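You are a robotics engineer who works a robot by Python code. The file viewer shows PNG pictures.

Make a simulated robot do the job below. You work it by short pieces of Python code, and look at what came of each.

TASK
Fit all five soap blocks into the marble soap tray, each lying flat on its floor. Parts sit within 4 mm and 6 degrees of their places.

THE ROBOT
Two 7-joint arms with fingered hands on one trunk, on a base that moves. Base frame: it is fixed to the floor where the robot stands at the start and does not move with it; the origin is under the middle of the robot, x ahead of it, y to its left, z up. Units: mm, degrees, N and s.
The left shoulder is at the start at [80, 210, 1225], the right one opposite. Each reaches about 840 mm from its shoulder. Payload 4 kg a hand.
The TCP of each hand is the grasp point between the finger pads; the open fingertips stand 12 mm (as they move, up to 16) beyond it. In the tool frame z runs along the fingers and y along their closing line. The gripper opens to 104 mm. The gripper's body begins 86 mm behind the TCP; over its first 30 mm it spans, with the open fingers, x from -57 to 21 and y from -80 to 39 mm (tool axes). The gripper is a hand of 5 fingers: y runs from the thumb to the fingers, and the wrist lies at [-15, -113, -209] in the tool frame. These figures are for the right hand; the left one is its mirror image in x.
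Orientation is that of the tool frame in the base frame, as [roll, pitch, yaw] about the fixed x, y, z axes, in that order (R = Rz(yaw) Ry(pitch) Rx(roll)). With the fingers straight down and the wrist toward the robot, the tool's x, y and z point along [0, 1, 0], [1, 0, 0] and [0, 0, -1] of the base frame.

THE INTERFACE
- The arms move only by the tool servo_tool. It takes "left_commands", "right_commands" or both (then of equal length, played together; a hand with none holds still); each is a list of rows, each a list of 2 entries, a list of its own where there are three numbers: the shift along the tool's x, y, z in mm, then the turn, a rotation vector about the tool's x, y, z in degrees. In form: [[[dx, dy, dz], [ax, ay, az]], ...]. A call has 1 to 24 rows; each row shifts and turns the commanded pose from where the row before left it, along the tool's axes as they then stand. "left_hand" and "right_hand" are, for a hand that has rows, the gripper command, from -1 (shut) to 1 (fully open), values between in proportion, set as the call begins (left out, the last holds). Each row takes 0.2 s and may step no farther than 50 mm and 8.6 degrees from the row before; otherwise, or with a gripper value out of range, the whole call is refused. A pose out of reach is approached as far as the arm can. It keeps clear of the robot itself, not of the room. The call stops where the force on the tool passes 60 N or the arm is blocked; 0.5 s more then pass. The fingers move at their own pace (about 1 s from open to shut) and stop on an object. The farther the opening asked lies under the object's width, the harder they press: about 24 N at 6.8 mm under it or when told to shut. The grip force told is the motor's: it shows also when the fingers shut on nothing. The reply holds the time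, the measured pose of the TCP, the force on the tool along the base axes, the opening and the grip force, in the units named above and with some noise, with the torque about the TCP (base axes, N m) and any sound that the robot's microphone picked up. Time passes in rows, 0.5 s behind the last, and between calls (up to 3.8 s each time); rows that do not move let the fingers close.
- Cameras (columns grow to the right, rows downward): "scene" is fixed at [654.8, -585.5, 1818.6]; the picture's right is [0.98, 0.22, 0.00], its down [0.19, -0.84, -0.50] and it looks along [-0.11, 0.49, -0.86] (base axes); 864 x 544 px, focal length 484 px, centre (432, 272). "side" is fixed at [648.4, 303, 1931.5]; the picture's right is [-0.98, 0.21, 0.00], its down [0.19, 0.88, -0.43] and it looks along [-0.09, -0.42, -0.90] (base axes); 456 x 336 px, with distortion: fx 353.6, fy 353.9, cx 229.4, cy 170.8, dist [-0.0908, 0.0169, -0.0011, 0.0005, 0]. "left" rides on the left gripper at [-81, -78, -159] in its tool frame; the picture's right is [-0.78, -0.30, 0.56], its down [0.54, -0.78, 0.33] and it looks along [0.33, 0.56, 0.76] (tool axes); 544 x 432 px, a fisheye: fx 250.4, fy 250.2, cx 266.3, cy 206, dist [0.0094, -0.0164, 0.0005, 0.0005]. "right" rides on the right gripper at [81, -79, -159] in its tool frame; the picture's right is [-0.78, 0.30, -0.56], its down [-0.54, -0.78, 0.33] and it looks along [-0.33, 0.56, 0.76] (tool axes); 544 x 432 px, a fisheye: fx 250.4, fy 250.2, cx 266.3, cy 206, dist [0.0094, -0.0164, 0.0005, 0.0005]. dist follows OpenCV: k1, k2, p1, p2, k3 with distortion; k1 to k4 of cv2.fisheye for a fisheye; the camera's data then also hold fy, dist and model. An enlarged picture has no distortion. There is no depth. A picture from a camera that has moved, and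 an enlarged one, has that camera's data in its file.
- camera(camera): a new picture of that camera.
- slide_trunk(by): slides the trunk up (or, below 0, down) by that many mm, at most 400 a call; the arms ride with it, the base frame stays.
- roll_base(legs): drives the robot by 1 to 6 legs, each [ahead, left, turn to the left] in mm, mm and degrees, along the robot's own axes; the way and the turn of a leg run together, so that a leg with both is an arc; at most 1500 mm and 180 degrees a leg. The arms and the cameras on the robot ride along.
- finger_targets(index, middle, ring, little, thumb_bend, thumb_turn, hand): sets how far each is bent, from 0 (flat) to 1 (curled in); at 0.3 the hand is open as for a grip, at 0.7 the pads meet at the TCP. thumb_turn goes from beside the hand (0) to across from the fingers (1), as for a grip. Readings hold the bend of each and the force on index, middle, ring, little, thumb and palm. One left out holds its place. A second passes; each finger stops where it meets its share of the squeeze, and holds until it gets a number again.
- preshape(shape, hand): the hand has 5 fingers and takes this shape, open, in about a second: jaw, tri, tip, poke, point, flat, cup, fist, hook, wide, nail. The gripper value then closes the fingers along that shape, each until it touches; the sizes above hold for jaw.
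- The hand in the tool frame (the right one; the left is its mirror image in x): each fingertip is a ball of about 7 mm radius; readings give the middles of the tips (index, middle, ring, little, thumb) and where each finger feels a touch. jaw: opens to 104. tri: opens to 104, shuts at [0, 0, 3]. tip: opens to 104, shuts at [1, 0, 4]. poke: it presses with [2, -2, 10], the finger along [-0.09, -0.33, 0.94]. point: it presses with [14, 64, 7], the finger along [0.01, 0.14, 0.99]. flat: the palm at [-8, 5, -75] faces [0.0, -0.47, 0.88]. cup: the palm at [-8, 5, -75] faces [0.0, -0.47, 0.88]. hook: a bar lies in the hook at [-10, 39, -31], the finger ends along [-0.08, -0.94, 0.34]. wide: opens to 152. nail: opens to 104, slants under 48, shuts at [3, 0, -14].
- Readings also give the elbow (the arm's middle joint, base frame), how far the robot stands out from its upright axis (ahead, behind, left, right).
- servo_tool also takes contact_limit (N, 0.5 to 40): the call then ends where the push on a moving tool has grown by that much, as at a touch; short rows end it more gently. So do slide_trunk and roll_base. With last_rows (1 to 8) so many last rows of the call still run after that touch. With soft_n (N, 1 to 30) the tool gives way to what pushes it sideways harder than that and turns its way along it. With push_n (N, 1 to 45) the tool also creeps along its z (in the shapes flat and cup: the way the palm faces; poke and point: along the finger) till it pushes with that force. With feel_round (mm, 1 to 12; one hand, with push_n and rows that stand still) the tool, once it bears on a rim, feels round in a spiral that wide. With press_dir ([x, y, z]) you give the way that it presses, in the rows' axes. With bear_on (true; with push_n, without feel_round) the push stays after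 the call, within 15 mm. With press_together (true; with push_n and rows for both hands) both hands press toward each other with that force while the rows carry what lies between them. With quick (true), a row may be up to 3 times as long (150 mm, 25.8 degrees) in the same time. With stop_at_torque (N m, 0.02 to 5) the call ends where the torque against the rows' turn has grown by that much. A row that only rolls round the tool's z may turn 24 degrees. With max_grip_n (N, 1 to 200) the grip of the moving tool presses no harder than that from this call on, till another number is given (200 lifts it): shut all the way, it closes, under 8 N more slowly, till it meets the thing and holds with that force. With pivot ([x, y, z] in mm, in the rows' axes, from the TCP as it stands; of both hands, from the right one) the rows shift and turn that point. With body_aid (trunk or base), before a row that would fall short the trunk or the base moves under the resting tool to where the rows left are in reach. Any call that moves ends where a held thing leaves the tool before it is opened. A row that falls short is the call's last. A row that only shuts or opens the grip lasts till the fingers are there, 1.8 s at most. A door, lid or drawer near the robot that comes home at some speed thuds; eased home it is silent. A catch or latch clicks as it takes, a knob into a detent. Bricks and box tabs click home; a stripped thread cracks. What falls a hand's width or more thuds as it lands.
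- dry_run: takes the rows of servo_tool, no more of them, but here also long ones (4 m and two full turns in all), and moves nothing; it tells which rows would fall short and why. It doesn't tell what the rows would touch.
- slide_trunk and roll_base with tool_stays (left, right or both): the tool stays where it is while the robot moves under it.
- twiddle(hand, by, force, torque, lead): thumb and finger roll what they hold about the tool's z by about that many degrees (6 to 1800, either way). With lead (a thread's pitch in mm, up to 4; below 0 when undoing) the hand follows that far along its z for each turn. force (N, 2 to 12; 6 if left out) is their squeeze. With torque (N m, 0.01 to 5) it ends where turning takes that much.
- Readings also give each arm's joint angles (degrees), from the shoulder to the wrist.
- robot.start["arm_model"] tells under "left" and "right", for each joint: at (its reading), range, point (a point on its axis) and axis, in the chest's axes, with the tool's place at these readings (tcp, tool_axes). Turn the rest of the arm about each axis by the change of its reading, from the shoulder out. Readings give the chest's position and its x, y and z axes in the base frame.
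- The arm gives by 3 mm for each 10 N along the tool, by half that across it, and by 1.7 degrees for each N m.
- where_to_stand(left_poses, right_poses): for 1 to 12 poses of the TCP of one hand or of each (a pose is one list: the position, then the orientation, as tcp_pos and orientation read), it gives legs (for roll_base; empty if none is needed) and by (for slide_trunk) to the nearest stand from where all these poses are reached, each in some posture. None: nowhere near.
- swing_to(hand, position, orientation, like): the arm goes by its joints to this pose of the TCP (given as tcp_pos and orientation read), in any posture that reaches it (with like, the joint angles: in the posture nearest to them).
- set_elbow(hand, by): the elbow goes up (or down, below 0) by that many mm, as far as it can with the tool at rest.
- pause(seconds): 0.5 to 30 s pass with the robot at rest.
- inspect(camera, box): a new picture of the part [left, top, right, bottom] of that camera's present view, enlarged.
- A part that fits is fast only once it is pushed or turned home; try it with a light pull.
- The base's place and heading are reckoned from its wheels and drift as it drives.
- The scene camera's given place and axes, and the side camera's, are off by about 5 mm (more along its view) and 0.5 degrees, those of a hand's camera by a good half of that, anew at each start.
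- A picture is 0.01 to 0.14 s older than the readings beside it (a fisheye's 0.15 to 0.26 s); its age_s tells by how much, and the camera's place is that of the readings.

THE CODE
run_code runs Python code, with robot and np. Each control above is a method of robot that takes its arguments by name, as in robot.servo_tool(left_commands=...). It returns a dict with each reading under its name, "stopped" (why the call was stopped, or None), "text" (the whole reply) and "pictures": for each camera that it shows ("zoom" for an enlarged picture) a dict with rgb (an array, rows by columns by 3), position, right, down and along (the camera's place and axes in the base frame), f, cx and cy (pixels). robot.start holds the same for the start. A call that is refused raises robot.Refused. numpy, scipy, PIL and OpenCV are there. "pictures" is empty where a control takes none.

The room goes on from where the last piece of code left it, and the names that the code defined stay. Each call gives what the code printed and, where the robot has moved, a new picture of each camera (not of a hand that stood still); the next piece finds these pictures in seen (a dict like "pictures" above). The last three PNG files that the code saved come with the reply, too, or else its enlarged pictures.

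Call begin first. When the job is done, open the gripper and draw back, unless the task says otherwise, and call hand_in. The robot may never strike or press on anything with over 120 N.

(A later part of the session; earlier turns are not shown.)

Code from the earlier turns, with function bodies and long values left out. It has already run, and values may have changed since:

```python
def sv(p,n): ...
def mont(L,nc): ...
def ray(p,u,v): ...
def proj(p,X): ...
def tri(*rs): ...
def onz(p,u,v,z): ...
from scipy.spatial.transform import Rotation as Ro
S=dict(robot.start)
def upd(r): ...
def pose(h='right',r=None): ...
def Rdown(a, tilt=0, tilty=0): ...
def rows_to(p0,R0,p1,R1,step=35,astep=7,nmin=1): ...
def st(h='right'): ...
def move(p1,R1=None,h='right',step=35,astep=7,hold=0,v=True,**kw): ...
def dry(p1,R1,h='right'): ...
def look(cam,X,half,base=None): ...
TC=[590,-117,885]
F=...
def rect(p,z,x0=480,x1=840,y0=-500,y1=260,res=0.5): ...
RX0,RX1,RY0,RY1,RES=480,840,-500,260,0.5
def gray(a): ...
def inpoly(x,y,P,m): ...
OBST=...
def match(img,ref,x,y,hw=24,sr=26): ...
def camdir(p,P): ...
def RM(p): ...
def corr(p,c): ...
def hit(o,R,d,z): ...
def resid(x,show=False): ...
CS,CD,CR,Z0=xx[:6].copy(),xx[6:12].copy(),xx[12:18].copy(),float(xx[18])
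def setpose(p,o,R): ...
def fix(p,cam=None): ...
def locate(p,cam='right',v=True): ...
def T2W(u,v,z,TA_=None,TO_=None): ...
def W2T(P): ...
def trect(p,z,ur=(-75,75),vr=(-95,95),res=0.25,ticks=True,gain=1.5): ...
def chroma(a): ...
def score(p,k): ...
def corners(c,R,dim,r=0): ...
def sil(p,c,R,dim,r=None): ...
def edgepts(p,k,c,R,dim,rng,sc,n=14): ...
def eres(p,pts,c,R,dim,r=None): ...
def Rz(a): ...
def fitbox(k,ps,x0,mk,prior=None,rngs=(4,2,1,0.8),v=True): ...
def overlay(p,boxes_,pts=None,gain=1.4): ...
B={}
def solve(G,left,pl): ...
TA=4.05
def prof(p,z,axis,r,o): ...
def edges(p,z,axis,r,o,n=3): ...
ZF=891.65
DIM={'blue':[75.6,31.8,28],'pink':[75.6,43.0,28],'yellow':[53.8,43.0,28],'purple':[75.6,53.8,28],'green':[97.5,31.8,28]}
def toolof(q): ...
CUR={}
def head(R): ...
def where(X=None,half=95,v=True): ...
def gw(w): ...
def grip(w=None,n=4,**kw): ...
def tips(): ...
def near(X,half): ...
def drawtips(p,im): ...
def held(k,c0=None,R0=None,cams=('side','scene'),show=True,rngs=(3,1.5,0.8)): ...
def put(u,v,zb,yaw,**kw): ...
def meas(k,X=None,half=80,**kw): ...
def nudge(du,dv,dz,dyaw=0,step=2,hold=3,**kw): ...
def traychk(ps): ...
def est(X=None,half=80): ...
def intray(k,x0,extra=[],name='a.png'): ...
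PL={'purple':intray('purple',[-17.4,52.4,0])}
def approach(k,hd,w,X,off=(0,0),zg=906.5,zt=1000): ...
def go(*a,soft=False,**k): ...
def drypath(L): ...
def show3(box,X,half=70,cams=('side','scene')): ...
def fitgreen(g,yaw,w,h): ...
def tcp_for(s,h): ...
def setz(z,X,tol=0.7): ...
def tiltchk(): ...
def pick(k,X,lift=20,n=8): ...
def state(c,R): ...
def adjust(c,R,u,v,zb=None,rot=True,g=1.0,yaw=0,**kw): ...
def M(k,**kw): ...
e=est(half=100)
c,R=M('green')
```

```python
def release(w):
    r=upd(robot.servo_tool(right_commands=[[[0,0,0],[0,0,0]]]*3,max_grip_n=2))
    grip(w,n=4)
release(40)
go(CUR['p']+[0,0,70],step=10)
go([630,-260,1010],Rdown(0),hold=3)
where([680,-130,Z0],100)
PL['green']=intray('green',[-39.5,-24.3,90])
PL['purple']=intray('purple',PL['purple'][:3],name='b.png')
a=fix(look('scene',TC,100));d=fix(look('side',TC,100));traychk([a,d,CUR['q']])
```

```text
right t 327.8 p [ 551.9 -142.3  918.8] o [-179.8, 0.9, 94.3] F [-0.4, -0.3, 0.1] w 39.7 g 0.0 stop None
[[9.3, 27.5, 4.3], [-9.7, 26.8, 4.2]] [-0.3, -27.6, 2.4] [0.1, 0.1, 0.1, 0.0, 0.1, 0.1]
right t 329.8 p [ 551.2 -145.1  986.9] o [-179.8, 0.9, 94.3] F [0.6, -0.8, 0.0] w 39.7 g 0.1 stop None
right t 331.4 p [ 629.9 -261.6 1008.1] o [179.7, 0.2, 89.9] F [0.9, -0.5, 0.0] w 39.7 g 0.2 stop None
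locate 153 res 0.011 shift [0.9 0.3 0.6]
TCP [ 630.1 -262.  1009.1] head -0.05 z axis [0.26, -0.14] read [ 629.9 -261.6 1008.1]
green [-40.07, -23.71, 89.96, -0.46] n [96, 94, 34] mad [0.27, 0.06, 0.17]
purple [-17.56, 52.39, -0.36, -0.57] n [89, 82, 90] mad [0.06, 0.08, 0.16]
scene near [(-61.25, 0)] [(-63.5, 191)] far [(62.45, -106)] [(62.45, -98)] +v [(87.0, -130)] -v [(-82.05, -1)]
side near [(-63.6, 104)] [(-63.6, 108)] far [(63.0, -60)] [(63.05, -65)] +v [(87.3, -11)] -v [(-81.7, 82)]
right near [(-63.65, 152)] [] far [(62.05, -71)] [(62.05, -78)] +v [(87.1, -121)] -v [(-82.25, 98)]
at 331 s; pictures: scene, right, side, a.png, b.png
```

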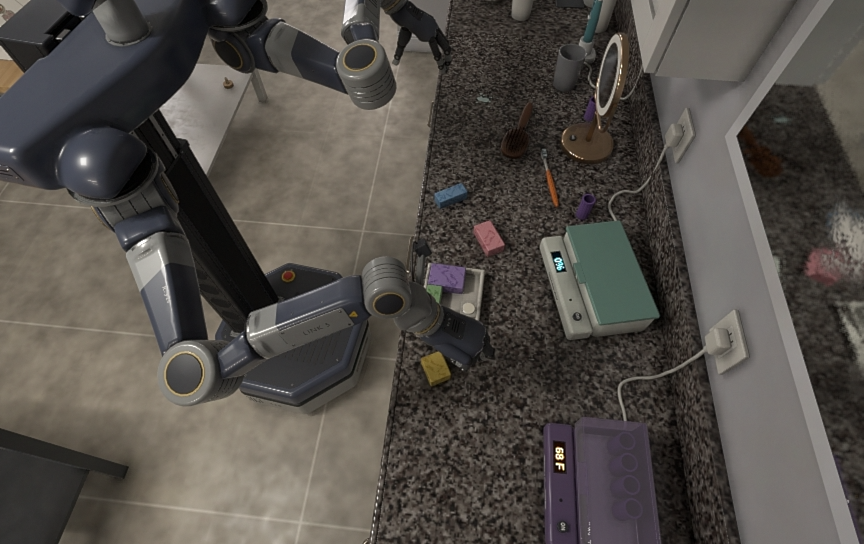

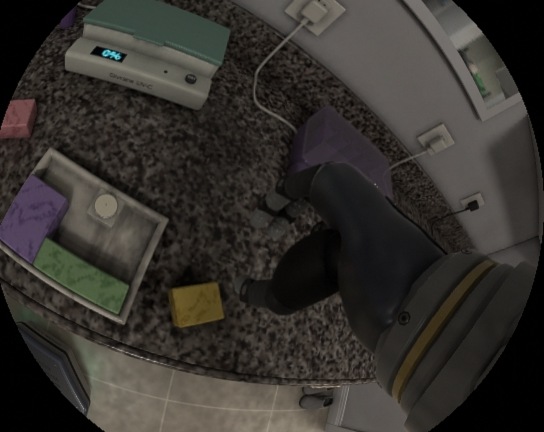

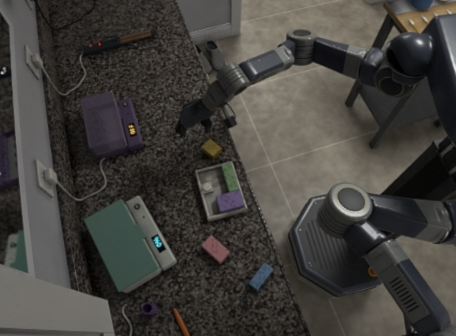

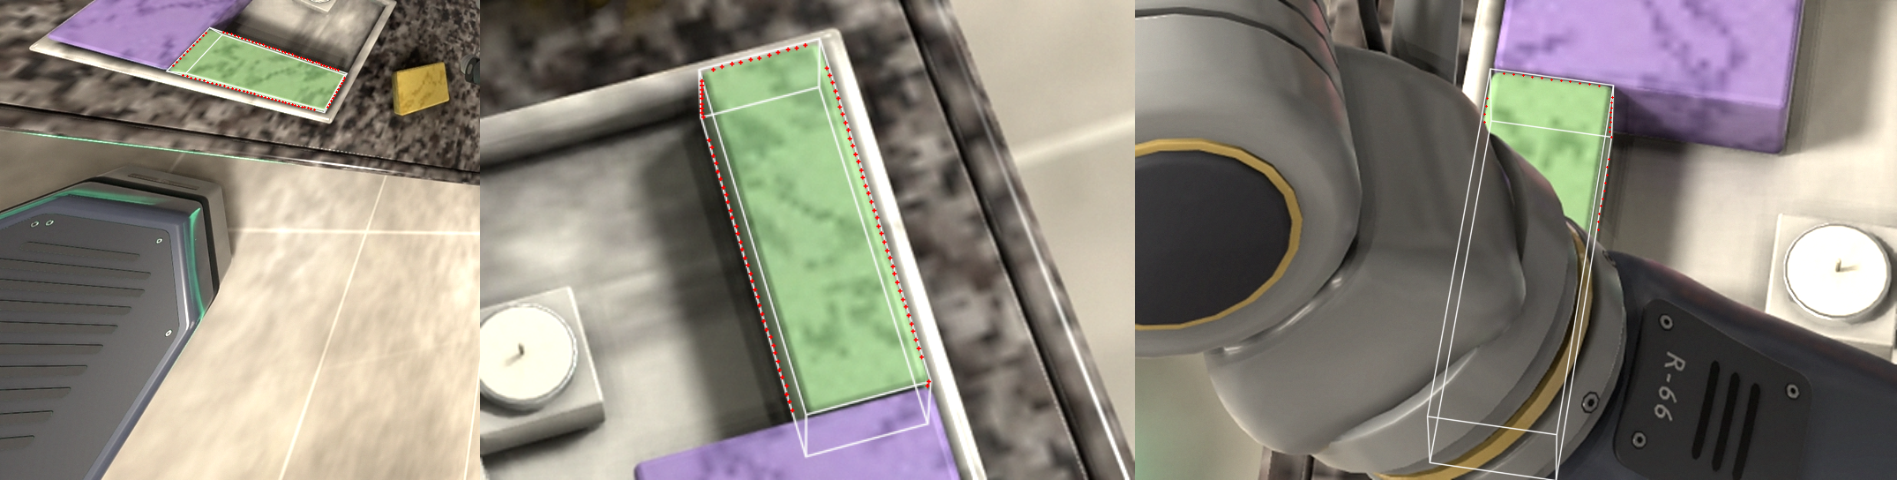

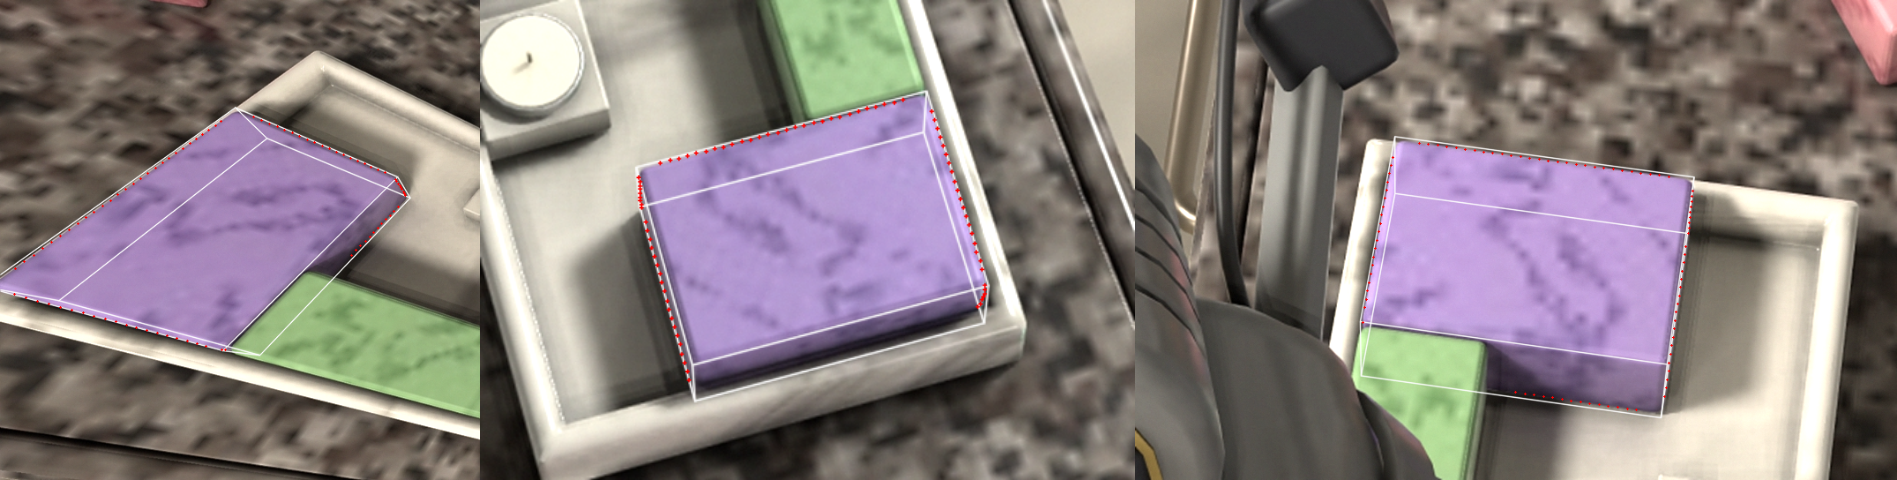

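```python
print(S['left_elbow'])
print(robot.dry_run(left_commands=rows_to(*pose('left'),np.array([370,500,1120.]),pose('left')[1]))['text'].split('\n')[0])
move([370,500,1120],h='left',step=20);print(S['left_elbow'])
b=B['blue'];print(b)
drypath([([b[0],b[1],975],Rdown(b[2])),([b[0],b[1],904],Rdown(b[2])),([b[0],b[1],960],Rdown(b[2])),(T2W(38,41,960),Rdown(94)),(T2W(38,41,915),Rdown(94))])
```

```text
[364.7, 122.6, 1247.8]
every row is in reach
left t 333.4 p [ 368.6  500.3 1121.1] o [180.0, 0.0, 89.9] F [-0.9, 0.3, -1.4] w 103.6 g 0.0 stop None
[365.5, 237.2, 1307.1]
[529.6 171.3  39.1  75.5  31.9  27.3]
[4, 5, 6, 9, 10] every row is in reach
at 333 s; pictures: scene, left, side
```

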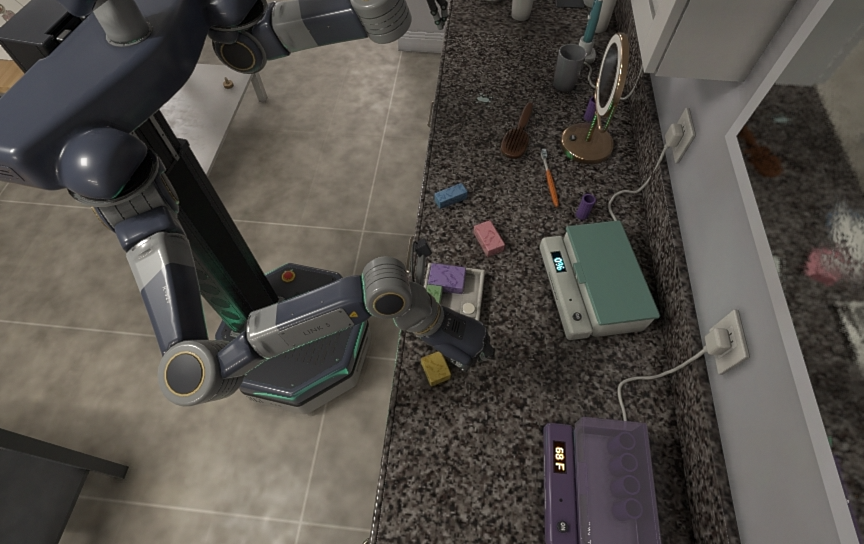

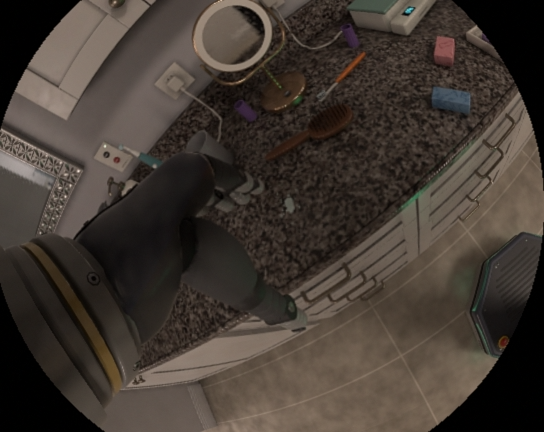

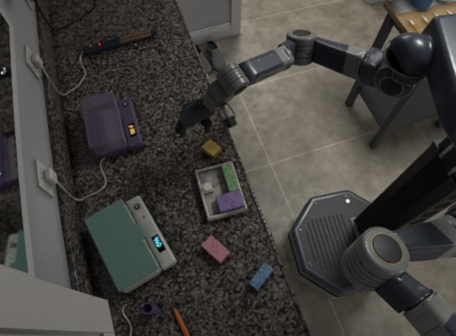

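```python
RX0,RX1,RY0,RY1=440,840,-500,420
rect.__defaults__=(RX0,RX1,RY0,RY1,RES)
F2=[look('scene',[580,260,Z0],130)]
refs=[gray(rect(fix(f_),Z0)) for f_ in F[:3]+F2]
OB2=OBST+[[(660,240),(730,240),(730,420),(660,420)]]
grid=[(x,y) for x in np.arange(480,830,12) for y in np.arange(-480,400,12) if not any(inpoly(x,y,P_,20) for P_ in OB2) and x>515-(y+100)*0.12+15]
print(len(grid))
BX=[570,250,Z0]
approach('blue',b[2],90,BX,zg=904.3,zt=975)
setz(904.3,BX)
```

```text
1150
every row is in reach
right t 337.7 p [528.5 172.  975.3] o [-179.9, -0.2, 128.9] F [0.5, 0.7, 0.5] w 91.8 g 0.0 stop None
right t 338.8 p [528.1 172.2 936.1] o [-179.9, -0.3, 128.9] F [0.4, 0.4, 0.3] w 91.8 g 0.1 stop None
locate 124 res 0.016 shift [ 1.2  0.5 -0.9]
TCP [529.4 171.8 936.5] head 38.93 z axis [-0.2, 0.16] read [528.1 172.2 936.1]
right t 340.7 p [528.9 171.3 904. ] o [179.9, 0.4, 128.9] F [-0.3, 1.1, -1.3] w 91.8 g 0.0 stop None
locate 111 res 0.015 shift [ 0.9  0.2 -1.6]
TCP [531.  171.1 903.7] head 38.99 z axis [0.27, -0.29] read [528.9 171.3 904. ]
[[566.2 210.6 899.3]
 [577.  197.4 899.8]
 [490.  137.2 900. ]] want [529.6 171.3   0. ]
TCP [531.  171.1 903.7]
at 341 s; pictures: scene, right, side, a.png
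```

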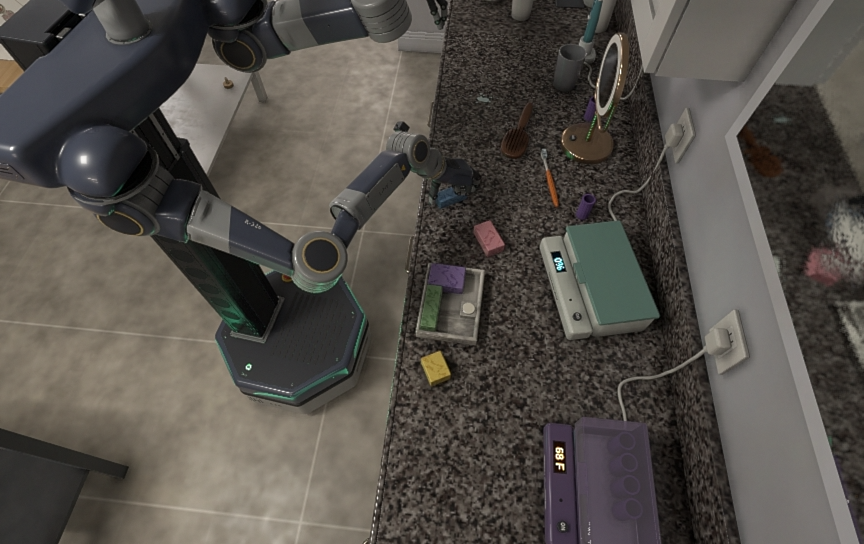

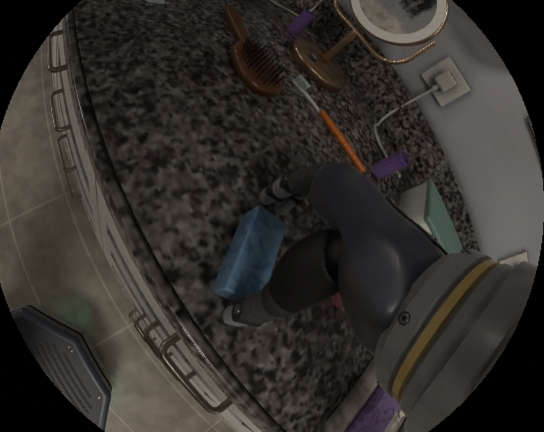

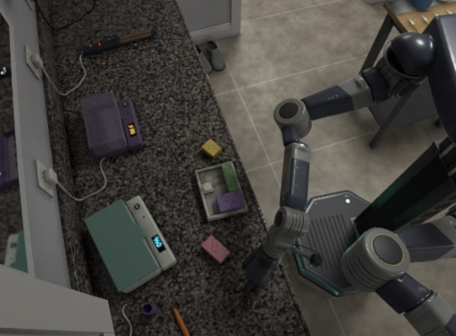

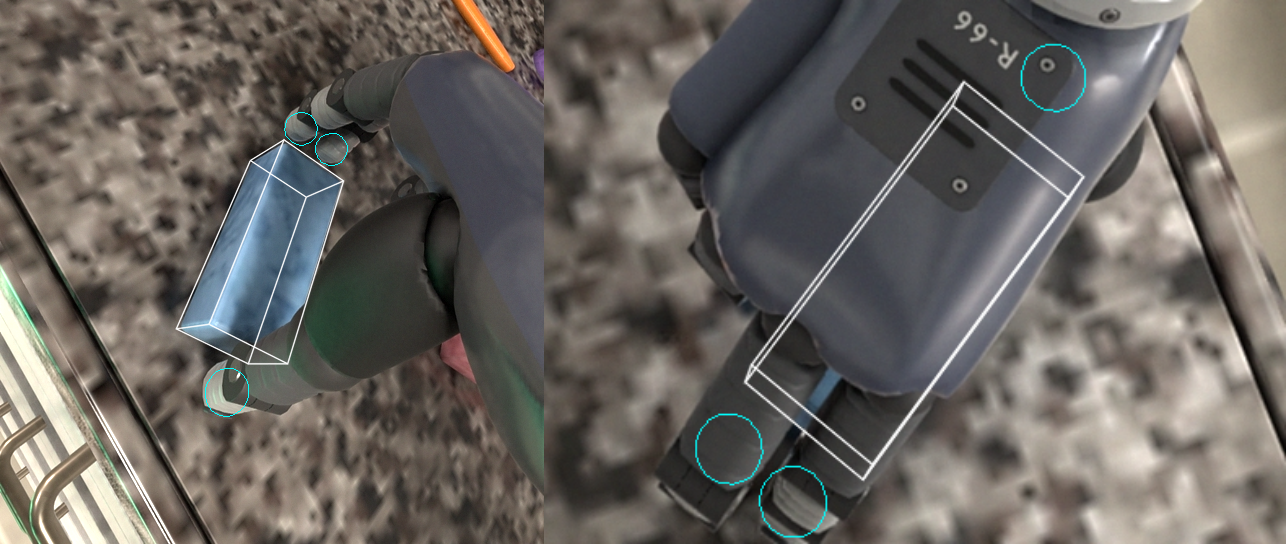

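```python
DIM['blue']=[75.5,31.7,27.8]
grip(None,n=8,max_grip_n=7);print(S.get('right_touch'));assert S['right_gripper_width']>66
go(CUR['p']+[0,0,10],step=3,hold=3)
where(BX,70)
c,R=held('blue',np.array([b[0],b[1],Z0+14+10]),Rz(b[2]),rngs=(4,2.5,1.5,1,0.8))
```

```text
right t 343.1 p [528.9 171.2 904.2] o [179.9, 0.4, 128.9] F [0.0, -0.2, 0.8] w 72.7 g 6.9 stop None
[[9.5, 41.9, 3.9], [-9.4, 43.2, 4.5]] [0.1, -46.1, 2.2] [2.8, 3.1, 0.0, 0.1, 6.0, 0.0]
[[9.0, 37.1, 4.4], [-9.1, 37.3, 4.1], None, None, [-0.5, -39.7, 2.7]]
right t 344.6 p [528.4 171.3 914. ] o [179.9, 0.4, 128.9] F [0.8, -0.3, -1.6] w 72.8 g 7.1 stop None
locate 111 res 0.017 shift [0.7 0.7 0. ]
TCP [530.2 171.5 914.3] head 38.99 z axis [0.31, -0.26] read [528.4 171.3 914. ]
blue [0.05, 1.14, -0.12, 0.3, -0.45, -0.16] n [80, 1, 37] mad [0.04, 0.96, 0.11]
BLOCK uv [-39.78, 293.02] bottom z 889.59 rpy [-0.05, -0.53, 34.86] in tool [ 1.2  0.1 10.7]
at 345 s; pictures: scene, right, side, a.png
```

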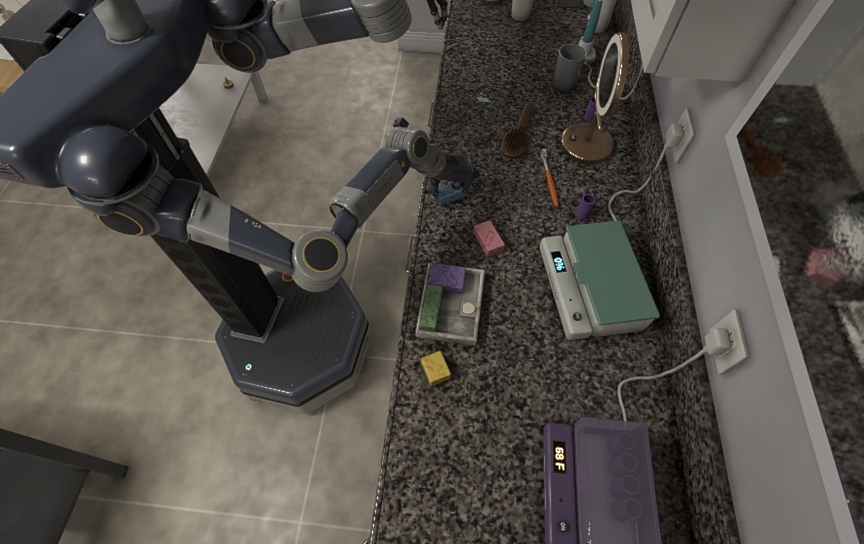

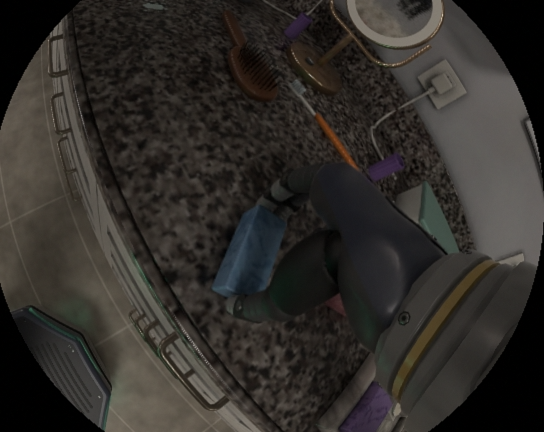

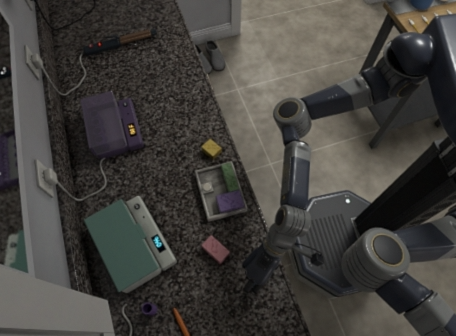

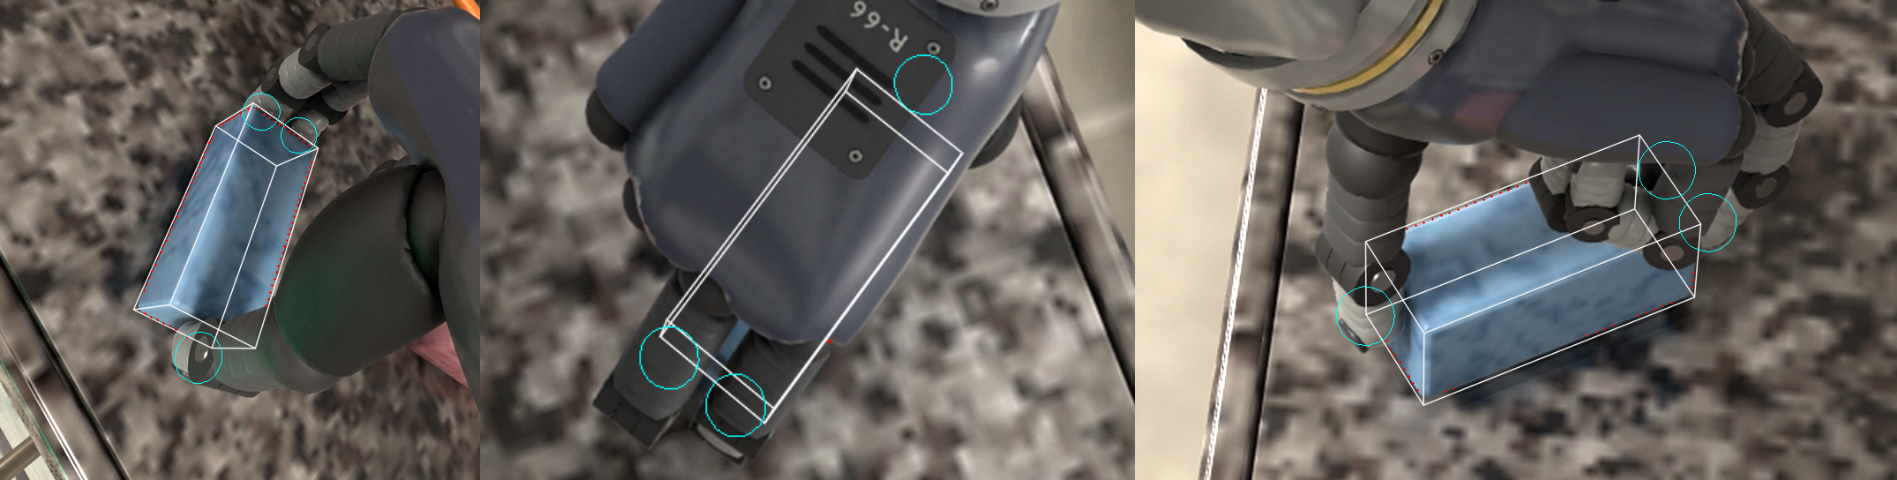

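```python
go(CUR['p']+[0,0,45],step=9)
put(37.4,41.1,937,90,step=15,astep=5)
put(37.4,41.1,925,90,step=6,hold=3)
LX=[600,10,Z0]
c,R=M('blue')
```

```text
right t 346.2 p [529.9 172.4 960.1] o [179.9, 0.4, 128.9] F [-0.8, 0.4, -0.3] w 72.8 g 6.9 stop None
right t 350.3 p [625.  -74.1 960. ] o [-179.7, 0.1, -175.9] F [-0.2, 0.1, -0.3] w 70.4 g 6.9 stop None
right t 352.1 p [624.4 -72.6 949.8] o [-179.7, 0.0, -175.8] F [-0.1, 0.4, -0.1] w 70.4 g 7.5 stop None
blue [0.42, 0.26, -0.15, -1.04, -0.52, -0.13] n [81, 2, 16] mad [0.06, 0.71, 0.06]
BLOCK uv [39.58, 41.1] bottom z 923.59 rpy [-1.01, -0.24, -0.09] in tool [ 0.8  0.4 10.8]
>> bottom [39.64, 40.85, 923.69] rpy [-1.01, -0.24, -0.09] F [0.29, -0.28, -0.62]
at 352 s; pictures: scene, right, side, a.png
```

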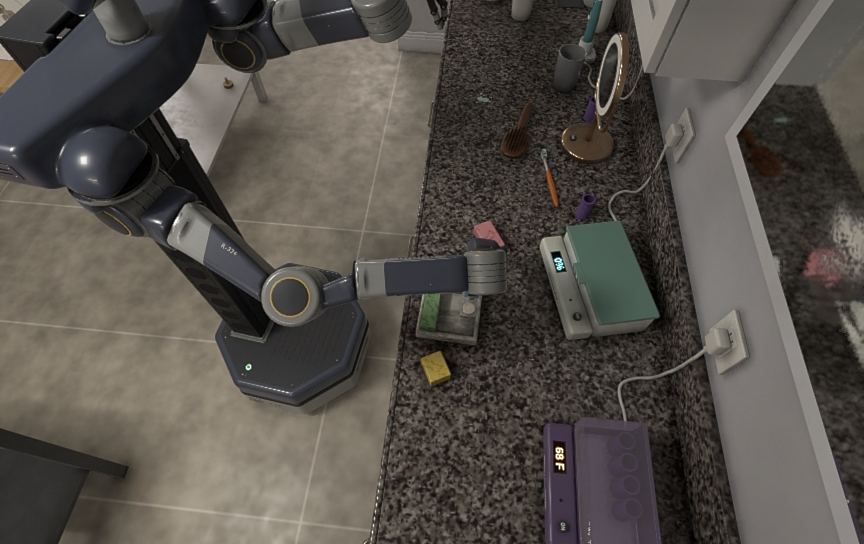

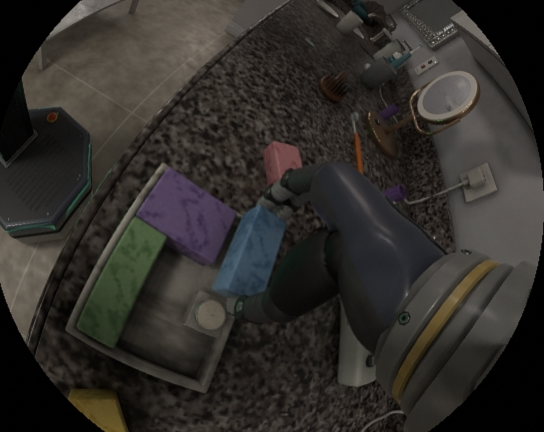

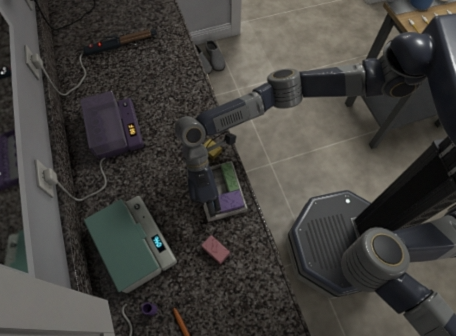

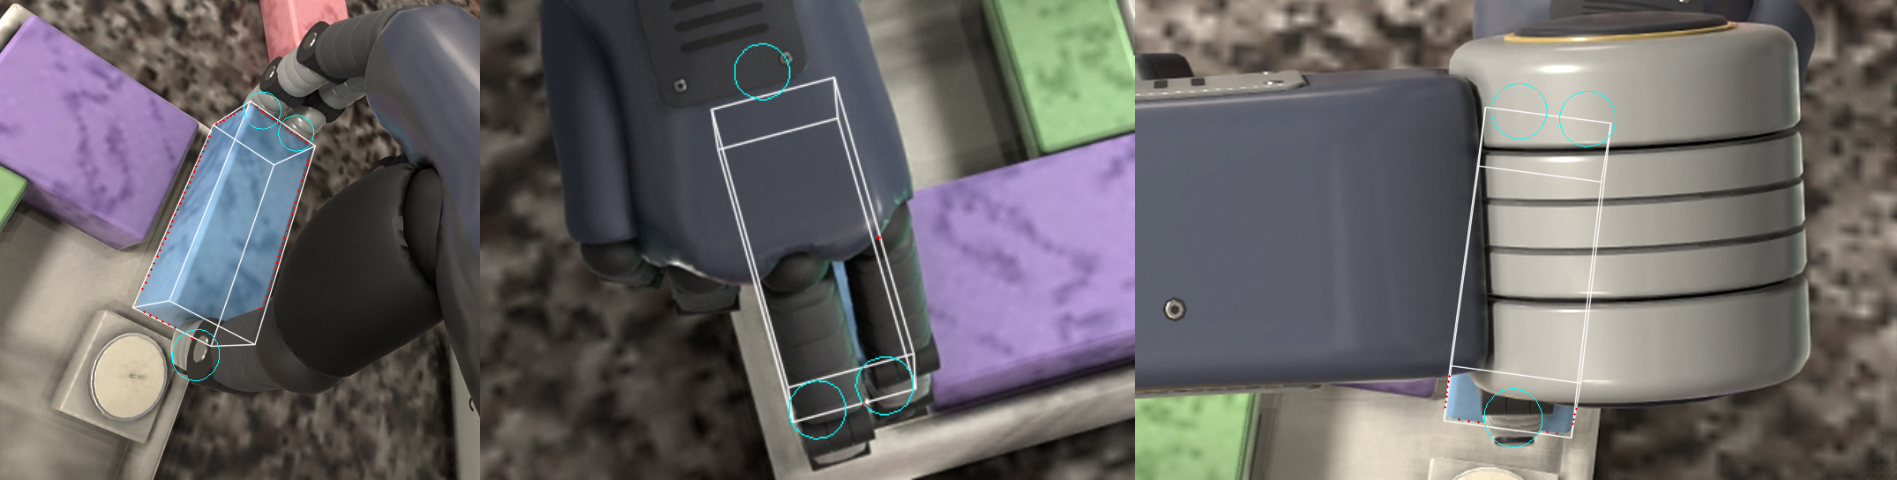

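```python
adjust(c,R,37.4,41.1,922.5,g=0.85)
where(LX,100)
c,R=M('blue')
mk3=lambda x:(T2W(x[0],x[1],ZF+14+x[3]),Rz(TA+x[2]),DIM['purple'])
fitbox('purple',[CUR['q']],np.array([-17.55,52.38,-0.37,-0.6]),mk3,prior=[3,3,3,0.01],rngs=(1.5,1,0.8));
print(edges(CUR['q'],904.5,'u',(17,24),(-27,0)),edges(CUR['q'],904.5,'v',(-35,-28),(24,50)))
```

```text
right t 353.2 p [623.5 -72.8 947.8] o [179.5, 0.5, -175.7] F [-0.3, 0.3, -0.1] w 70.7 g 7.0 stop None
locate 233 res 0.016 shift [0.4 0.2 0.3]
TCP [625.7 -72.8 947.6] head 94.19 z axis [0.41, 0.5] read [623.5 -72.8 947.8]
blue [-0.06, -0.06, 0.12, 0.0, -0.12, 0.01] n [79, 2, 9] mad [0.06, 0.29, 0.08]
BLOCK uv [37.91, 41.98] bottom z 922.92 rpy [-0.16, -0.66, -0.05] in tool [ 0.9  0.3 10.7]
>> bottom [38.07, 41.94, 923.02] rpy [-0.16, -0.66, -0.05] F [-0.2, 0.07, -0.71]
purple [-17.53, 52.62, -0.24, -0.6] n [90] mad [0.04]
[(21.65, 8), (22.55, -11), (23.1, -5)] []
at 353 s; pictures: scene, side, a.png
```

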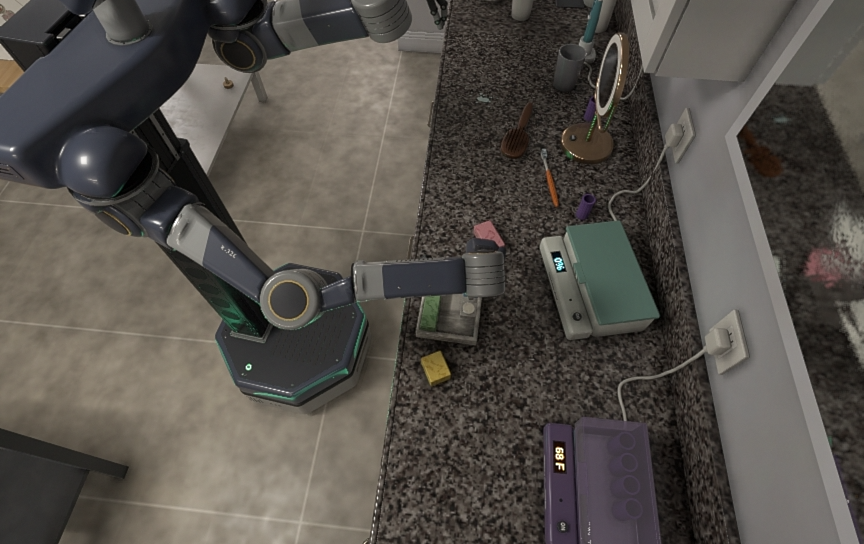

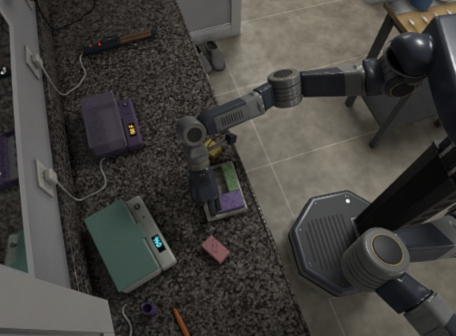

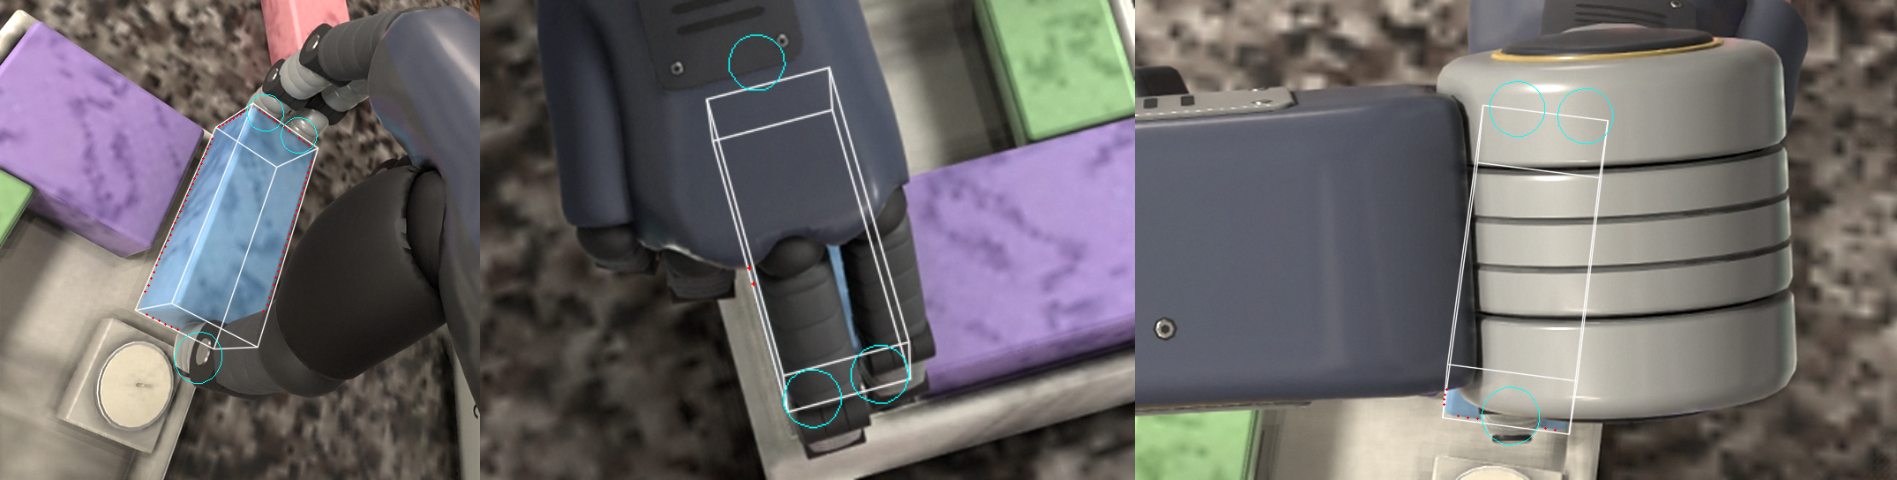

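```python
BC,BR=CUR['bc'].copy(),CUR['bR'].copy()
def E(half=100):
    where(LX,half,v=False);c=CUR['p']+CUR['R']@BC;R=CUR['R']@BR;e,a=state(c,R)
    print('EST bottom',np.round(e,2).tolist(),'rpy',np.round(a,2).tolist(),'F',S.get('right_mean force'));return c,R
adjust(c,R,37.6,41.2,908.5,rot=False,g=0.8,contact_limit=3)
E();c,R=M('blue')
```

```text
right t 355.8 p [621.9 -73.8 932.6] o [179.6, 0.5, -175.7] F [0.0, -1.1, -0.8] w 75.2 g 7.8 stop None
EST bottom [36.84, 40.09, 908.07] rpy [-0.17, -0.62, -0.06] F [0.21, 0.09, -0.57]
blue [0.29, 0.1, -0.82, 0.99, -0.87, 1.14] n [58, 10, 4] mad [0.07, 0.07, 0.12]
BLOCK uv [36.99, 40.22] bottom z 907.14 rpy [0.74, -1.57, 1.06] in tool [ 0.6  0.4 11.5]
>> bottom [37.37, 40.41, 907.25] rpy [0.74, -1.57, 1.06] F [0.21, 0.09, -0.57]
at 356 s; pictures: scene, right, side, a.png
```

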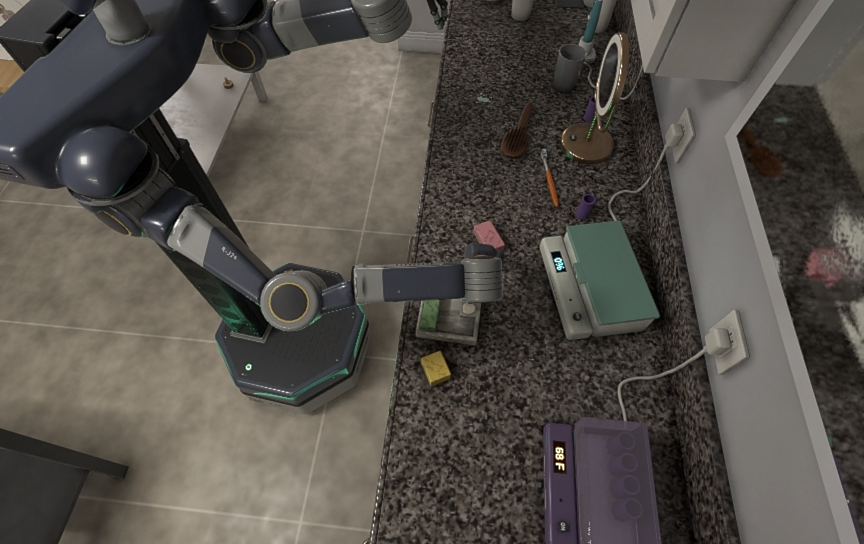

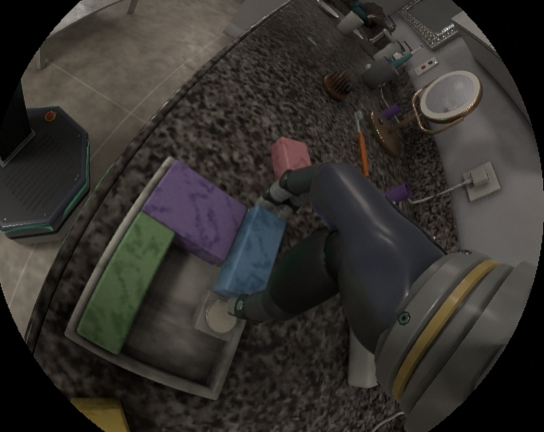

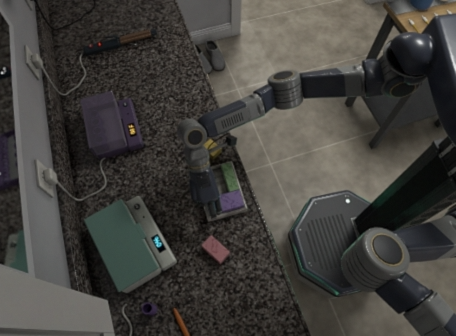

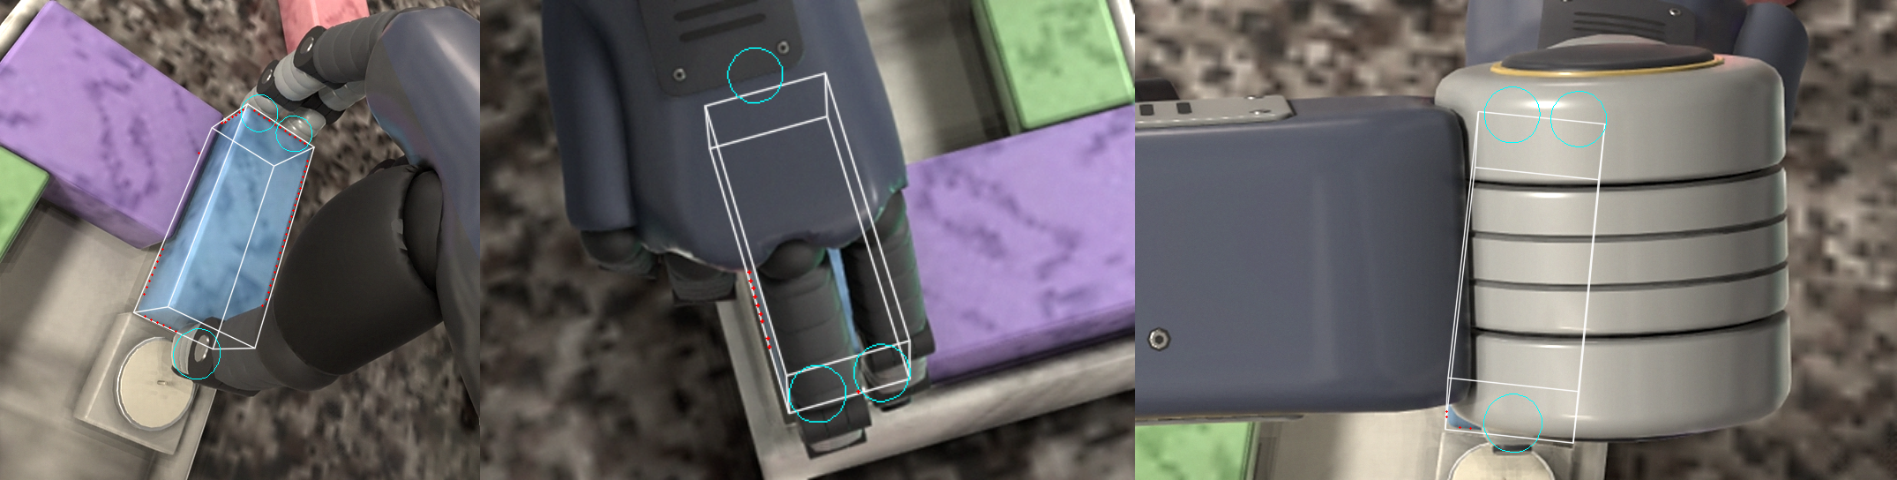

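```python
nudge(0.2,0.6,-0.5);c,R=E()
e,a=state(c,R)
for i in range(4):
    if abs(e[1]-41.1)<0.4 and abs(e[0]-37.3)<0.7: break
    nudge(0.6*(37.3-e[0]),0.6*(41.1-e[1]),0,v=False);c,R=E();e,a=state(c,R)
CUR['bc'],CUR['bR']=BC.copy(),BR.copy()
c,R=M('blue')
```

```text
right t 356.7 p [623.1 -73.3 932.2] o [179.6, 0.5, -175.7] F [0.1, 0.0, -0.7] w 73.2 g 7.4 stop None
EST bottom [37.17, 41.48, 908.17] rpy [-0.16, -0.63, -0.04] F [0.26, 0.14, -0.8]
blue [0.13, -0.08, -0.41, 0.36, -1.19, 0.4] n [57, 8, 5] mad [0.05, 0.32, 0.05]
BLOCK uv [37.13, 41.43] bottom z 907.66 rpy [0.11, -1.84, 0.35] in tool [ 0.7  0.2 11.1]
>> bottom [37.58, 41.46, 907.76] rpy [0.11, -1.84, 0.35] F [0.26, 0.14, -0.8]
at 357 s; pictures: scene, side, a.png
```

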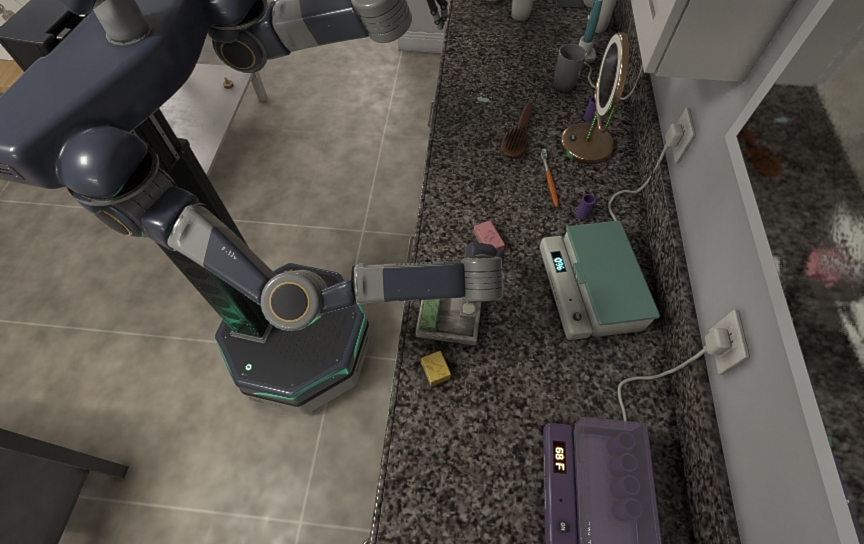

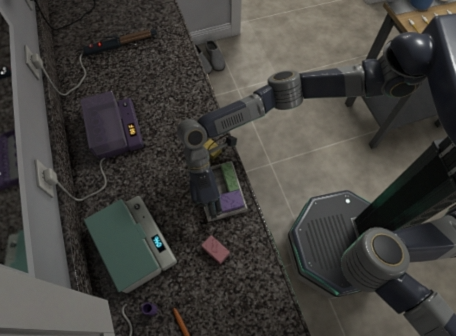

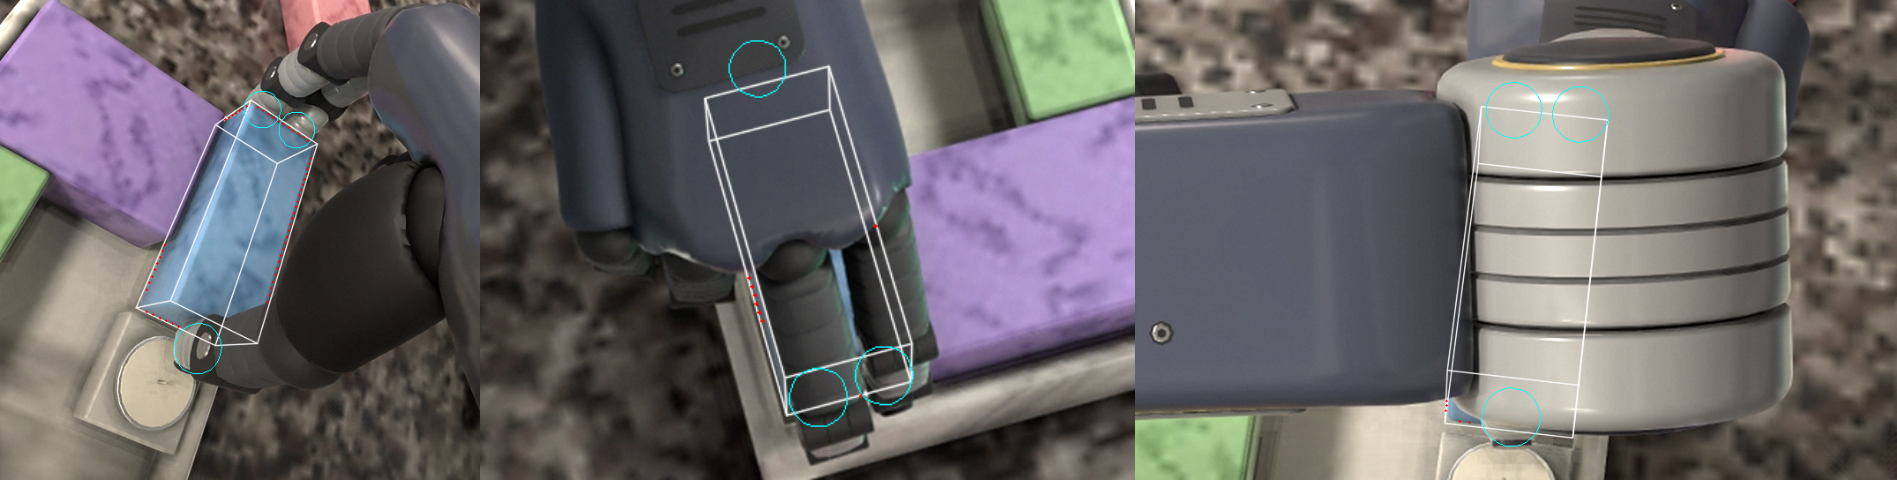

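```python
nudge(0,-0.15,-7,step=1,contact_limit=3,soft=True);c,R=E();e,a=state(c,R)
if not S['stopped']:
    nudge(0.5*(37.6-e[0]),0.5*(41.1-e[1]),896.5-e[2],step=1,contact_limit=3,soft=True);c,R=E()
print(S['right_touch'],S['right_finger forces'])
CUR['bc'],CUR['bR']=BC.copy(),BR.copy()
c,R=M('blue')
```

```text
right t 359.1 p [623.  -73.3 925. ] o [179.6, 0.5, -175.7] F [-0.8, 0.6, -0.4] w 71.5 g 6.9 stop None
EST bottom [37.17, 40.92, 899.61] rpy [-0.17, -0.62, -0.07] F [0.02, 0.17, -0.72]
right t 360.9 p [623.1 -72.3 921.7] o [179.6, 0.5, -175.7] F [0.5, -1.0, -0.2] w 71.4 g 6.7 stop None
EST bottom [37.52, 41.51, 897.6] rpy [-0.16, -0.63, -0.06] F [0.22, -0.1, -0.53]
[[8.2, 37.5, 3.9], [-9.0, 36.8, 4.1], None, None, [-0.5, -38.6, 3.0]] [2.9, 3.1, 0.0, 0.1, 6.1, 0.0]
blue [0.62, 0.5, -0.35, -1.41, -4.52, -1.47] n [54, 12, 1] mad [0.06, 0.49, 0.04]
BLOCK uv [38.02, 42.01] bottom z 897.14 rpy [-1.83, -5.06, -1.45] in tool [ 0.2  0.8 11.1]
>> bottom [39.24, 41.53, 897.3] rpy [-1.83, -5.06, -1.45] F [0.22, -0.1, -0.53]
at 361 s; pictures: scene, right, side, a.png
```

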